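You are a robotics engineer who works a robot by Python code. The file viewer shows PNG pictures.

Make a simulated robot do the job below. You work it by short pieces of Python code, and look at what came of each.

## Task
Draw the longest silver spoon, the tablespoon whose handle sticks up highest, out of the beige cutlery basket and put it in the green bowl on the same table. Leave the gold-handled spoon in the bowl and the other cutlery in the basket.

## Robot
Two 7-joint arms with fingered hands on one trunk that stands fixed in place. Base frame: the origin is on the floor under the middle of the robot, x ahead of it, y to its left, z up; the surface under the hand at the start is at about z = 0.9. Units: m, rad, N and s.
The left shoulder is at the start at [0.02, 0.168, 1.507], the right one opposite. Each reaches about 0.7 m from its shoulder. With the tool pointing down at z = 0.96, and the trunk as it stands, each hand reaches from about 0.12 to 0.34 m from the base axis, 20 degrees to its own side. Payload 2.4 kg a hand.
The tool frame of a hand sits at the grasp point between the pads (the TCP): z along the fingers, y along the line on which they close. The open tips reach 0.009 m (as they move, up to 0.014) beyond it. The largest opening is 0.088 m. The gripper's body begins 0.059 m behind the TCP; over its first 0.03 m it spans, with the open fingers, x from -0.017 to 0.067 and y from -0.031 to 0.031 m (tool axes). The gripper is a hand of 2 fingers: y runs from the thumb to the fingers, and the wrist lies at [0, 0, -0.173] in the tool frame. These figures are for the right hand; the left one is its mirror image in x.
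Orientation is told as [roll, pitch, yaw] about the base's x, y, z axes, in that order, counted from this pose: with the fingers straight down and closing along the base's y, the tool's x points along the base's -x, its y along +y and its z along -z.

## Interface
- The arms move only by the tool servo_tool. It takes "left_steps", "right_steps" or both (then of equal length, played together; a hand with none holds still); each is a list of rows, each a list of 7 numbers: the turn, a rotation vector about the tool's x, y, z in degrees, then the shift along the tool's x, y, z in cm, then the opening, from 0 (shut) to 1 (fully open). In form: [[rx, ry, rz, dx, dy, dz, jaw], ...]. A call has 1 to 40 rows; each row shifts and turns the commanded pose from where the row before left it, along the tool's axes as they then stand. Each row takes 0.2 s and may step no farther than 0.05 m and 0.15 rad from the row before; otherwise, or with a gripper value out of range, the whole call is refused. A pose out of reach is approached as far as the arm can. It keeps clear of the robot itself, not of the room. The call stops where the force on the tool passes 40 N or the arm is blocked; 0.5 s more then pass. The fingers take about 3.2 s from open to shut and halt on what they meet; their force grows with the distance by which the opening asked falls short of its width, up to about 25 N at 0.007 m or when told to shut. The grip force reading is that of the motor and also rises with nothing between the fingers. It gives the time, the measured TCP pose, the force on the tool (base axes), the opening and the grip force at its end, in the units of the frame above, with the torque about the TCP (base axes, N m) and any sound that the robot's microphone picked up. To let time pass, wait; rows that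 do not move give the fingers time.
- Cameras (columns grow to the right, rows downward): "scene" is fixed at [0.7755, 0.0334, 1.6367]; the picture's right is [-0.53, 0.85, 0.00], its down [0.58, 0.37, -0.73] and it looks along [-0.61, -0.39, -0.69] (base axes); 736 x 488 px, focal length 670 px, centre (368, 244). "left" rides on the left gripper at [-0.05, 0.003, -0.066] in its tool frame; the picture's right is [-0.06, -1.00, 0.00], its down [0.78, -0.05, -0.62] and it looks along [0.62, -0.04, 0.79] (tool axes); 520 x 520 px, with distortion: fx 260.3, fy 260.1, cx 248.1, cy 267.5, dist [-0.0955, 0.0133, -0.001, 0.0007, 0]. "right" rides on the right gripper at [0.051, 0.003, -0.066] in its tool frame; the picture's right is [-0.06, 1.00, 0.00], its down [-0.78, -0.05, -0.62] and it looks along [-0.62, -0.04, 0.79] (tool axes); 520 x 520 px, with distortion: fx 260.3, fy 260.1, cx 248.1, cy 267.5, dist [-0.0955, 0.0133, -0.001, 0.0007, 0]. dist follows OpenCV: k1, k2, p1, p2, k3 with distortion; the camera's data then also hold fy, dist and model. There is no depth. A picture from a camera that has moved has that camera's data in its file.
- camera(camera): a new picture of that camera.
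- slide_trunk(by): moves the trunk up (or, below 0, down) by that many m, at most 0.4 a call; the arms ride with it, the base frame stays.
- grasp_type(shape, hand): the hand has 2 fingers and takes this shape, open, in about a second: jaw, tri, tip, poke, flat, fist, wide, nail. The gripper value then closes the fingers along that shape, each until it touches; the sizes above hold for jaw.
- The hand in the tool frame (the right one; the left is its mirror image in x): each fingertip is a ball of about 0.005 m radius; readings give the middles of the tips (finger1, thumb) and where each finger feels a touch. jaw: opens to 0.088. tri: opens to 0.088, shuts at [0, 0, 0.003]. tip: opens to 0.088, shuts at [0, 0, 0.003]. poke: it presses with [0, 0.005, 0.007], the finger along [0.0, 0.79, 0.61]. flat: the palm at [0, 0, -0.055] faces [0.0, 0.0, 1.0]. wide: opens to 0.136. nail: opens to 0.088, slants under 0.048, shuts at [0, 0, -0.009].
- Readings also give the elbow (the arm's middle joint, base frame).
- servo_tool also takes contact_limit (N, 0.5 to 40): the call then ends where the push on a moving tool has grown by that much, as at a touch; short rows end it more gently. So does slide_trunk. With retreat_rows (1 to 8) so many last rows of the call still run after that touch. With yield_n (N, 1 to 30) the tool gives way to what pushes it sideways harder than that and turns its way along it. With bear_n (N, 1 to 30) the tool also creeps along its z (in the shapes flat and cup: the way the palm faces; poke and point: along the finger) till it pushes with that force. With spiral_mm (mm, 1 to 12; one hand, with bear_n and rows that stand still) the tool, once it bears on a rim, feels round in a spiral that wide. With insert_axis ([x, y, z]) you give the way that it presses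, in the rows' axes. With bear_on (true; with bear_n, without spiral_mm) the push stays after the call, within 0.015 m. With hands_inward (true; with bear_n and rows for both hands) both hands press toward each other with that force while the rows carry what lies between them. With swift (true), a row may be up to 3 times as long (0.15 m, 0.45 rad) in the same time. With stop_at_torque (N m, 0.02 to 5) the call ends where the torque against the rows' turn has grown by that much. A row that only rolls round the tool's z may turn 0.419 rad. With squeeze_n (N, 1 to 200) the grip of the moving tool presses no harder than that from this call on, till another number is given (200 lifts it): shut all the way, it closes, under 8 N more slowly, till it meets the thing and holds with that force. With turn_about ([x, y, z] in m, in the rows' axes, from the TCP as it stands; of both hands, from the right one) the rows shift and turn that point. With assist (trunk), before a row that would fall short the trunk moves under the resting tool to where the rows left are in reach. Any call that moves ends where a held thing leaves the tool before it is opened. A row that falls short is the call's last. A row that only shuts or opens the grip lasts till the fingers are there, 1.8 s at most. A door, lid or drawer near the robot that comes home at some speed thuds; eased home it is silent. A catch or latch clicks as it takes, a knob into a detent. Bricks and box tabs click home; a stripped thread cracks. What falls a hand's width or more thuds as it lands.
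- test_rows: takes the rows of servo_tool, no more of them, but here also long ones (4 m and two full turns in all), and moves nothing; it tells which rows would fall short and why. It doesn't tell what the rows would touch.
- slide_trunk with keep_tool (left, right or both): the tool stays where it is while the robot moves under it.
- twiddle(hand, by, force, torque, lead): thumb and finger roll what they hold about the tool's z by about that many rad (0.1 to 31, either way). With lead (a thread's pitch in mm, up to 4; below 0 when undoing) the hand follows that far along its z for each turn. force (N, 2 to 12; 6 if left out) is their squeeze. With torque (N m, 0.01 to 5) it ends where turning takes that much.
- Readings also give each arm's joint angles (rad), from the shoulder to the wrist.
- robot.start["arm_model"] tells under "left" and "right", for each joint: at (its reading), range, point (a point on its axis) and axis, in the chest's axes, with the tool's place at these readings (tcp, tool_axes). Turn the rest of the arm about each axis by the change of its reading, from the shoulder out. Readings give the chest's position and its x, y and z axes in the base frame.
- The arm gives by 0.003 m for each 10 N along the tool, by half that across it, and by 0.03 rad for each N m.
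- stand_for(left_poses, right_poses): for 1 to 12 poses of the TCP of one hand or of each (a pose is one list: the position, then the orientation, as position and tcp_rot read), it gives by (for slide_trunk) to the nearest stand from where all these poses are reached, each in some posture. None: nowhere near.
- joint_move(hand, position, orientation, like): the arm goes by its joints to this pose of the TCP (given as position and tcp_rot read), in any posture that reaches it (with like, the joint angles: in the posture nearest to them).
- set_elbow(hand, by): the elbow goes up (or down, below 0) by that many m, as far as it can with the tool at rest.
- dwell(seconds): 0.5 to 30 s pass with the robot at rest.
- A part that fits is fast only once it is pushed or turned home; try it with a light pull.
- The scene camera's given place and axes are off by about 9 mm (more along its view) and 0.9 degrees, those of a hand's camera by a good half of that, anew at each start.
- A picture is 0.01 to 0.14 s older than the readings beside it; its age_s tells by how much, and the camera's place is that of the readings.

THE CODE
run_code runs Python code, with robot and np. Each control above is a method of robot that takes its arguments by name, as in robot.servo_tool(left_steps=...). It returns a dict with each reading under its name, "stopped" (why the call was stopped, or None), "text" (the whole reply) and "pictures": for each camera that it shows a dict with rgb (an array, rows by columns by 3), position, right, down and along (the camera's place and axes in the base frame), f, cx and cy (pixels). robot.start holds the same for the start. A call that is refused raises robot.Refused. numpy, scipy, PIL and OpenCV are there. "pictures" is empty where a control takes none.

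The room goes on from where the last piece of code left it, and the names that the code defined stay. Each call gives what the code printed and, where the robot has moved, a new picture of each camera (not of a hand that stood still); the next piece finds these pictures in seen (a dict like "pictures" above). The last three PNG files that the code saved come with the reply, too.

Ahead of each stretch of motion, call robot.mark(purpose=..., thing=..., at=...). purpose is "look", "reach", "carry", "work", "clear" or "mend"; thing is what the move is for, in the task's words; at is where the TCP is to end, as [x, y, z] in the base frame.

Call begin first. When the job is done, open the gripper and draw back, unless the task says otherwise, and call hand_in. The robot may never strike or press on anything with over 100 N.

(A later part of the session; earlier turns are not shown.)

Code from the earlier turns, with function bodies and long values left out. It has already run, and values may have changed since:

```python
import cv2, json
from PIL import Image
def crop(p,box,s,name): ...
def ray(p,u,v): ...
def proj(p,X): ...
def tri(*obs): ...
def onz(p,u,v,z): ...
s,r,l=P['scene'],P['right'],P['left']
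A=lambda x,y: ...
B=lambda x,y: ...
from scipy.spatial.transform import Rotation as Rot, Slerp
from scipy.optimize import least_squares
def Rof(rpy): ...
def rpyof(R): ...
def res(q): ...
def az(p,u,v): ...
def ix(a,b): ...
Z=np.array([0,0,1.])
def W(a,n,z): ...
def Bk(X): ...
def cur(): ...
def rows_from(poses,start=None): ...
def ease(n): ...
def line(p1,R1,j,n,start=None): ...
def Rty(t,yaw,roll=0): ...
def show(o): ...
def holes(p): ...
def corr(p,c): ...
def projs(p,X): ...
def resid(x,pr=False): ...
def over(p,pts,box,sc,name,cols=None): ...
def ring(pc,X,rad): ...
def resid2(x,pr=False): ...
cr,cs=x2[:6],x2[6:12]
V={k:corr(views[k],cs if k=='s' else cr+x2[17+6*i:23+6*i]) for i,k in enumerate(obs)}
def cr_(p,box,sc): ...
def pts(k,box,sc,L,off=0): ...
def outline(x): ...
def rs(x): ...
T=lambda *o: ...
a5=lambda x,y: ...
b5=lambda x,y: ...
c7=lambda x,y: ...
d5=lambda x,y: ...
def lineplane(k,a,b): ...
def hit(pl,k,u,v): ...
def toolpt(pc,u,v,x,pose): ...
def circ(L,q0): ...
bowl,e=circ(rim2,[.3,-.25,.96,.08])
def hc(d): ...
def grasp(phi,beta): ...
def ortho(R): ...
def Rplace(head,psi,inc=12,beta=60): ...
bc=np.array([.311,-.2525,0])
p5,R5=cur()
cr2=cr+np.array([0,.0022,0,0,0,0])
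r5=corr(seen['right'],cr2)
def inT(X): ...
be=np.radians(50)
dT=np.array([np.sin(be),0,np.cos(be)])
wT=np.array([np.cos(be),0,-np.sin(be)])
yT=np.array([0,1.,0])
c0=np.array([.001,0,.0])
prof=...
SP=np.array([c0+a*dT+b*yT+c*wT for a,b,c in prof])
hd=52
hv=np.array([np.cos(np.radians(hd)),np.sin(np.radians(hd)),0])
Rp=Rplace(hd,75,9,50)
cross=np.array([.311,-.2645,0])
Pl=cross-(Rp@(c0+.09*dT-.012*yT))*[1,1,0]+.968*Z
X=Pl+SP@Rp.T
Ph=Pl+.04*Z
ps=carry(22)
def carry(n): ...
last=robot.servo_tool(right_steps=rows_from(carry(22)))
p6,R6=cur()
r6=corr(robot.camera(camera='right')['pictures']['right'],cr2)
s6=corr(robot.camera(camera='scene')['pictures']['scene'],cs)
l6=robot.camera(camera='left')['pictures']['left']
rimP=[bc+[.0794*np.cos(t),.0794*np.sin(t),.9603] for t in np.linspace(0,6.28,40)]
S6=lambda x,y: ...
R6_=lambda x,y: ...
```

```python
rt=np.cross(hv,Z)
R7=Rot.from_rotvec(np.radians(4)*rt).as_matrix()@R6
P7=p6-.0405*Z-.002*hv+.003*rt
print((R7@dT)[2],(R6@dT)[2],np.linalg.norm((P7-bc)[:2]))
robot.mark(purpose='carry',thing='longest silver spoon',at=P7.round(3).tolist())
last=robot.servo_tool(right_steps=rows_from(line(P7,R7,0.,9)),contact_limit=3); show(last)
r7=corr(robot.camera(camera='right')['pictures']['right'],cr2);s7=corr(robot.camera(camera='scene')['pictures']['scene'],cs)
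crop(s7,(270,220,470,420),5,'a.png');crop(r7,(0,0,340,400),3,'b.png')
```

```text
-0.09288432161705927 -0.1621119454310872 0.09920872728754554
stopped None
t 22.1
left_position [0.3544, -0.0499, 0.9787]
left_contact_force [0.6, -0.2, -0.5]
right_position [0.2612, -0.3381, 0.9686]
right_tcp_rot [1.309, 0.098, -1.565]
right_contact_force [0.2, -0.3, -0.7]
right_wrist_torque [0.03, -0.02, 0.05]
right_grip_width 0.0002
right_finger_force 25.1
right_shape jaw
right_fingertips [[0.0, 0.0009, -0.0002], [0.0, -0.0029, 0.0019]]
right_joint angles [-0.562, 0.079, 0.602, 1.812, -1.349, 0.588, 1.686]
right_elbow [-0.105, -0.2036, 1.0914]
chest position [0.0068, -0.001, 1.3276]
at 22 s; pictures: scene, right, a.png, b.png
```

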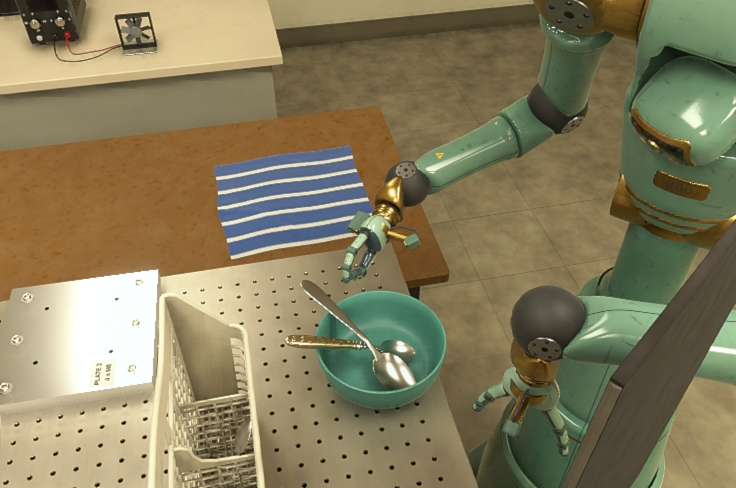

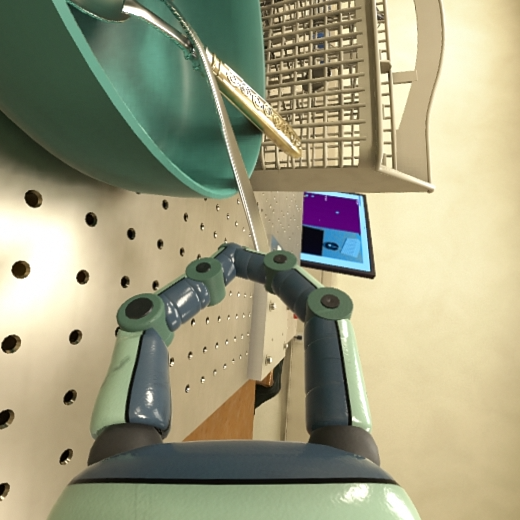

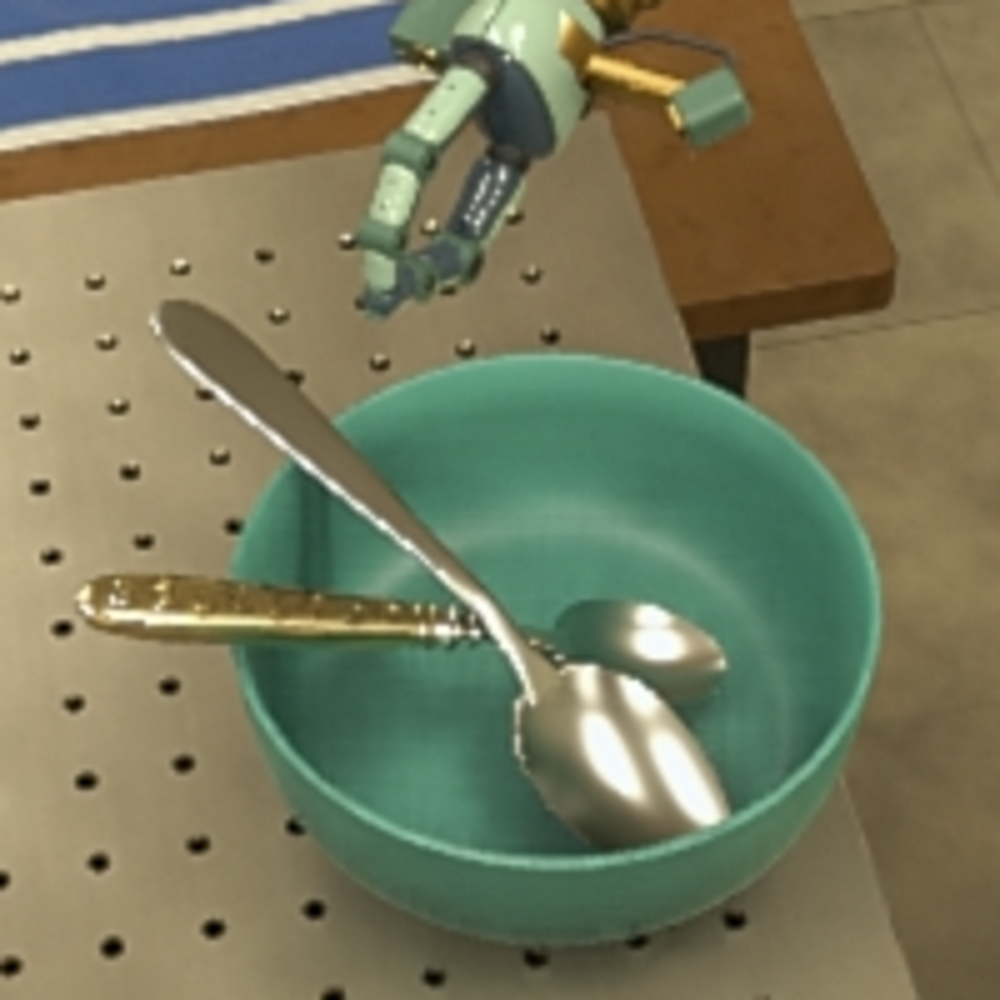

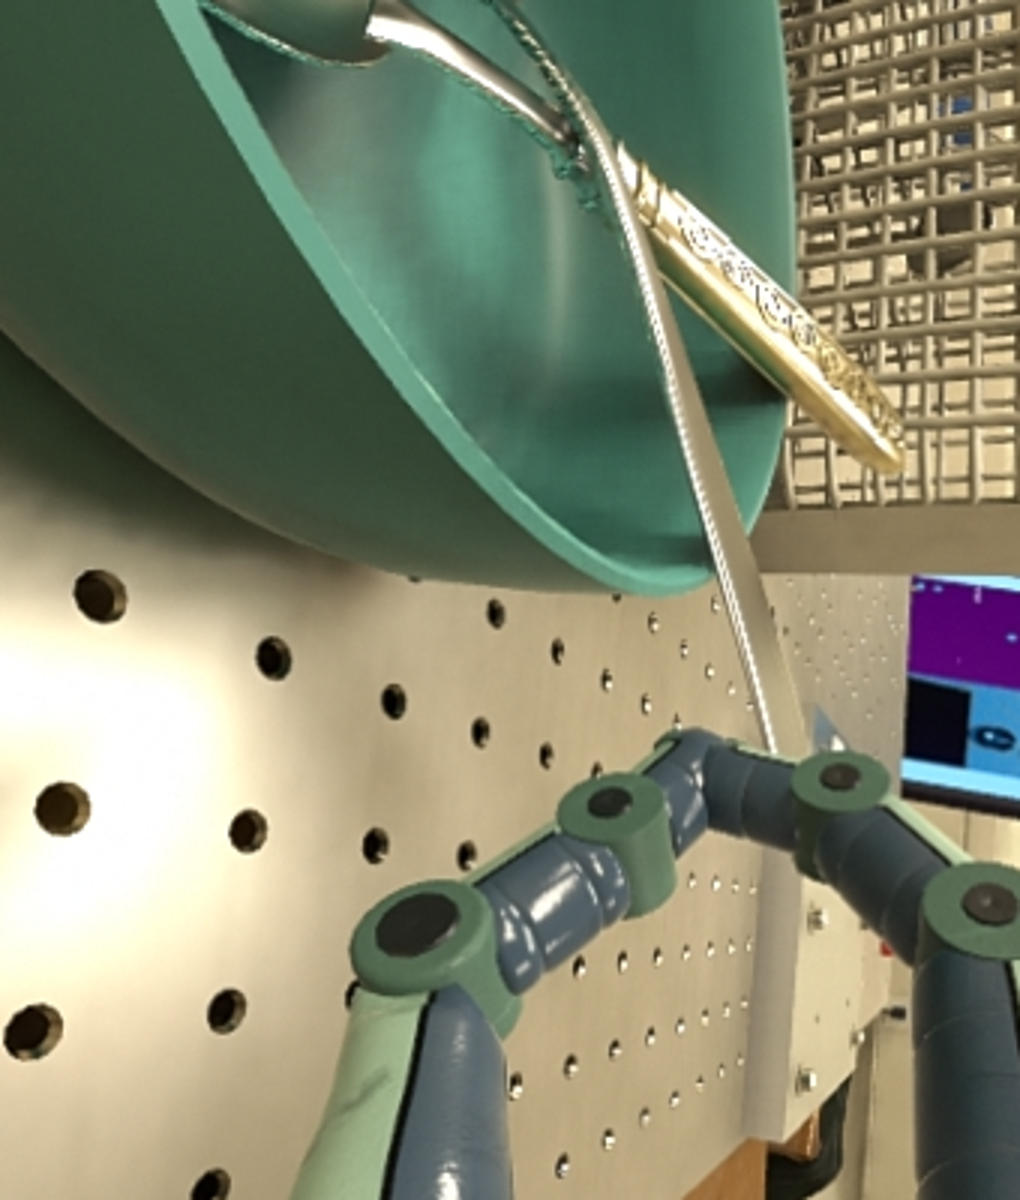

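```python
p7,R7m=cur(); Pe=p7+np.array([-.035,-.015,.12])
robot.mark(purpose='clear',thing='longest silver spoon',at=Pe.round(3).tolist())
last=robot.servo_tool(right_steps=rows_from(line(Pe,R7m,1.,11))); show(last)
s8=corr(robot.camera(camera='scene')['pictures']['scene'],cs)
import time; time.sleep(2)
s9=corr(robot.camera(camera='scene')['pictures']['scene'],cs)
def edges(a,b):
    g=lambda p:cv2.GaussianBlur(p['rgb'].astype(np.float32).mean(2),(0,0),1); A_,B_=g(a),g(b); B_*=np.median(A_/np.maximum(B_,1)); return np.abs(A_-B_)
print('change in bowl since slip',edges(s7,s9)[290:410,285:450].max(),'basket vs start',edges(s,s9)[295:488,150:265].max())
Image.fromarray(np.hstack([cr_(s,(130,260,460,488),2),cr_(s9,(130,260,460,488),2)])).save('a.png')
over(s9,rimP,(270,250,470,420),5,'b.png')
L=[onz(s7,270+x/5-.5,220+y/5-.5,.9603)[:2] for x,y in [(550,356),(760,410),(877,600),(780,790),(560,861),(340,805),(234,600),(380,390)]]
o=least_squares(lambda q:[np.linalg.norm(x-q[:2])-q[2] for x in L],[.31,-.25,.08]);print('bowl shift',o.x[:2]-bowl[:2])
```

```text
stopped None
t 24.5
left_position [0.3543, -0.05, 0.9788]
left_contact_force [0.1, -0.3, 0.7]
right_position [0.2269, -0.3536, 1.088]
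right_tcp_rot [1.306, 0.098, -1.562]
right_contact_force [0.2, -0.5, 0.2]
right_wrist_torque [0.02, -0.02, 0.02]
right_grip_width 0.0882
right_finger_force 0.0
right_shape jaw
right_fingertips [[-0.0002, 0.0504, 0.0034], [0.0002, -0.0499, 0.0026]]
right_joint angles [-0.88, 0.215, 0.766, 2.26, -1.485, 0.513, 2.224]
right_elbow [-0.164, -0.2446, 1.1476]
chest position [0.0066, -0.0022, 1.3259]
change in bowl since slip 15.236839 basket vs start 101.01507
bowl shift [0.00664156 0.0036827 ]
at 25 s; pictures: scene, right, a.png, b.png
```

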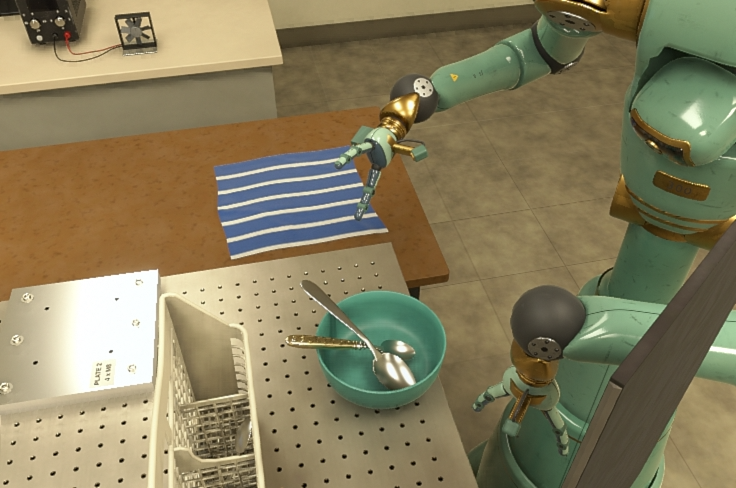

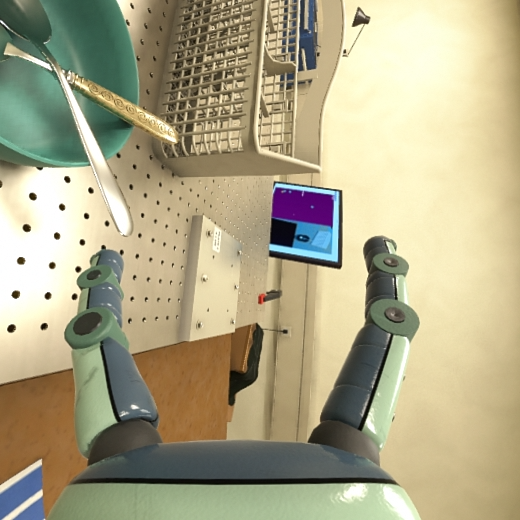

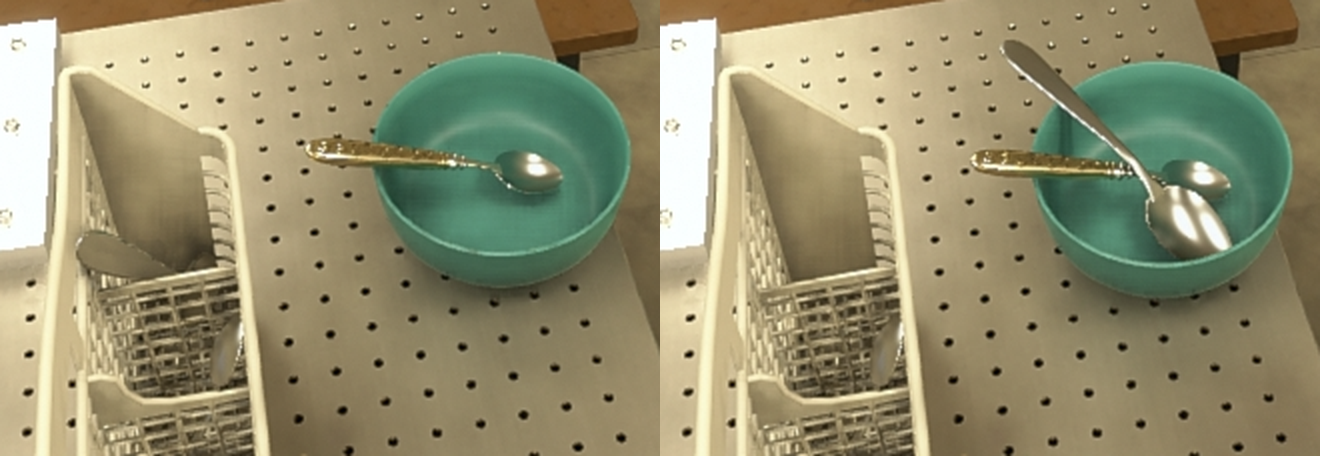

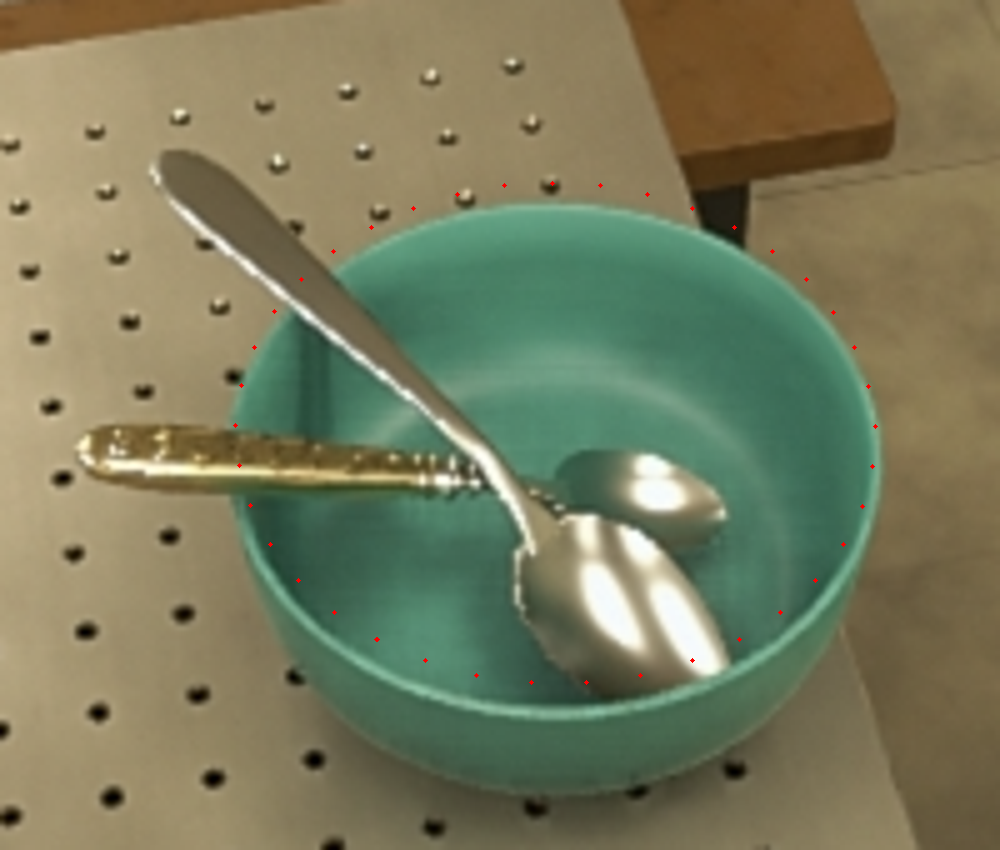

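Request:
hand_in()

```text
Handed in.
```

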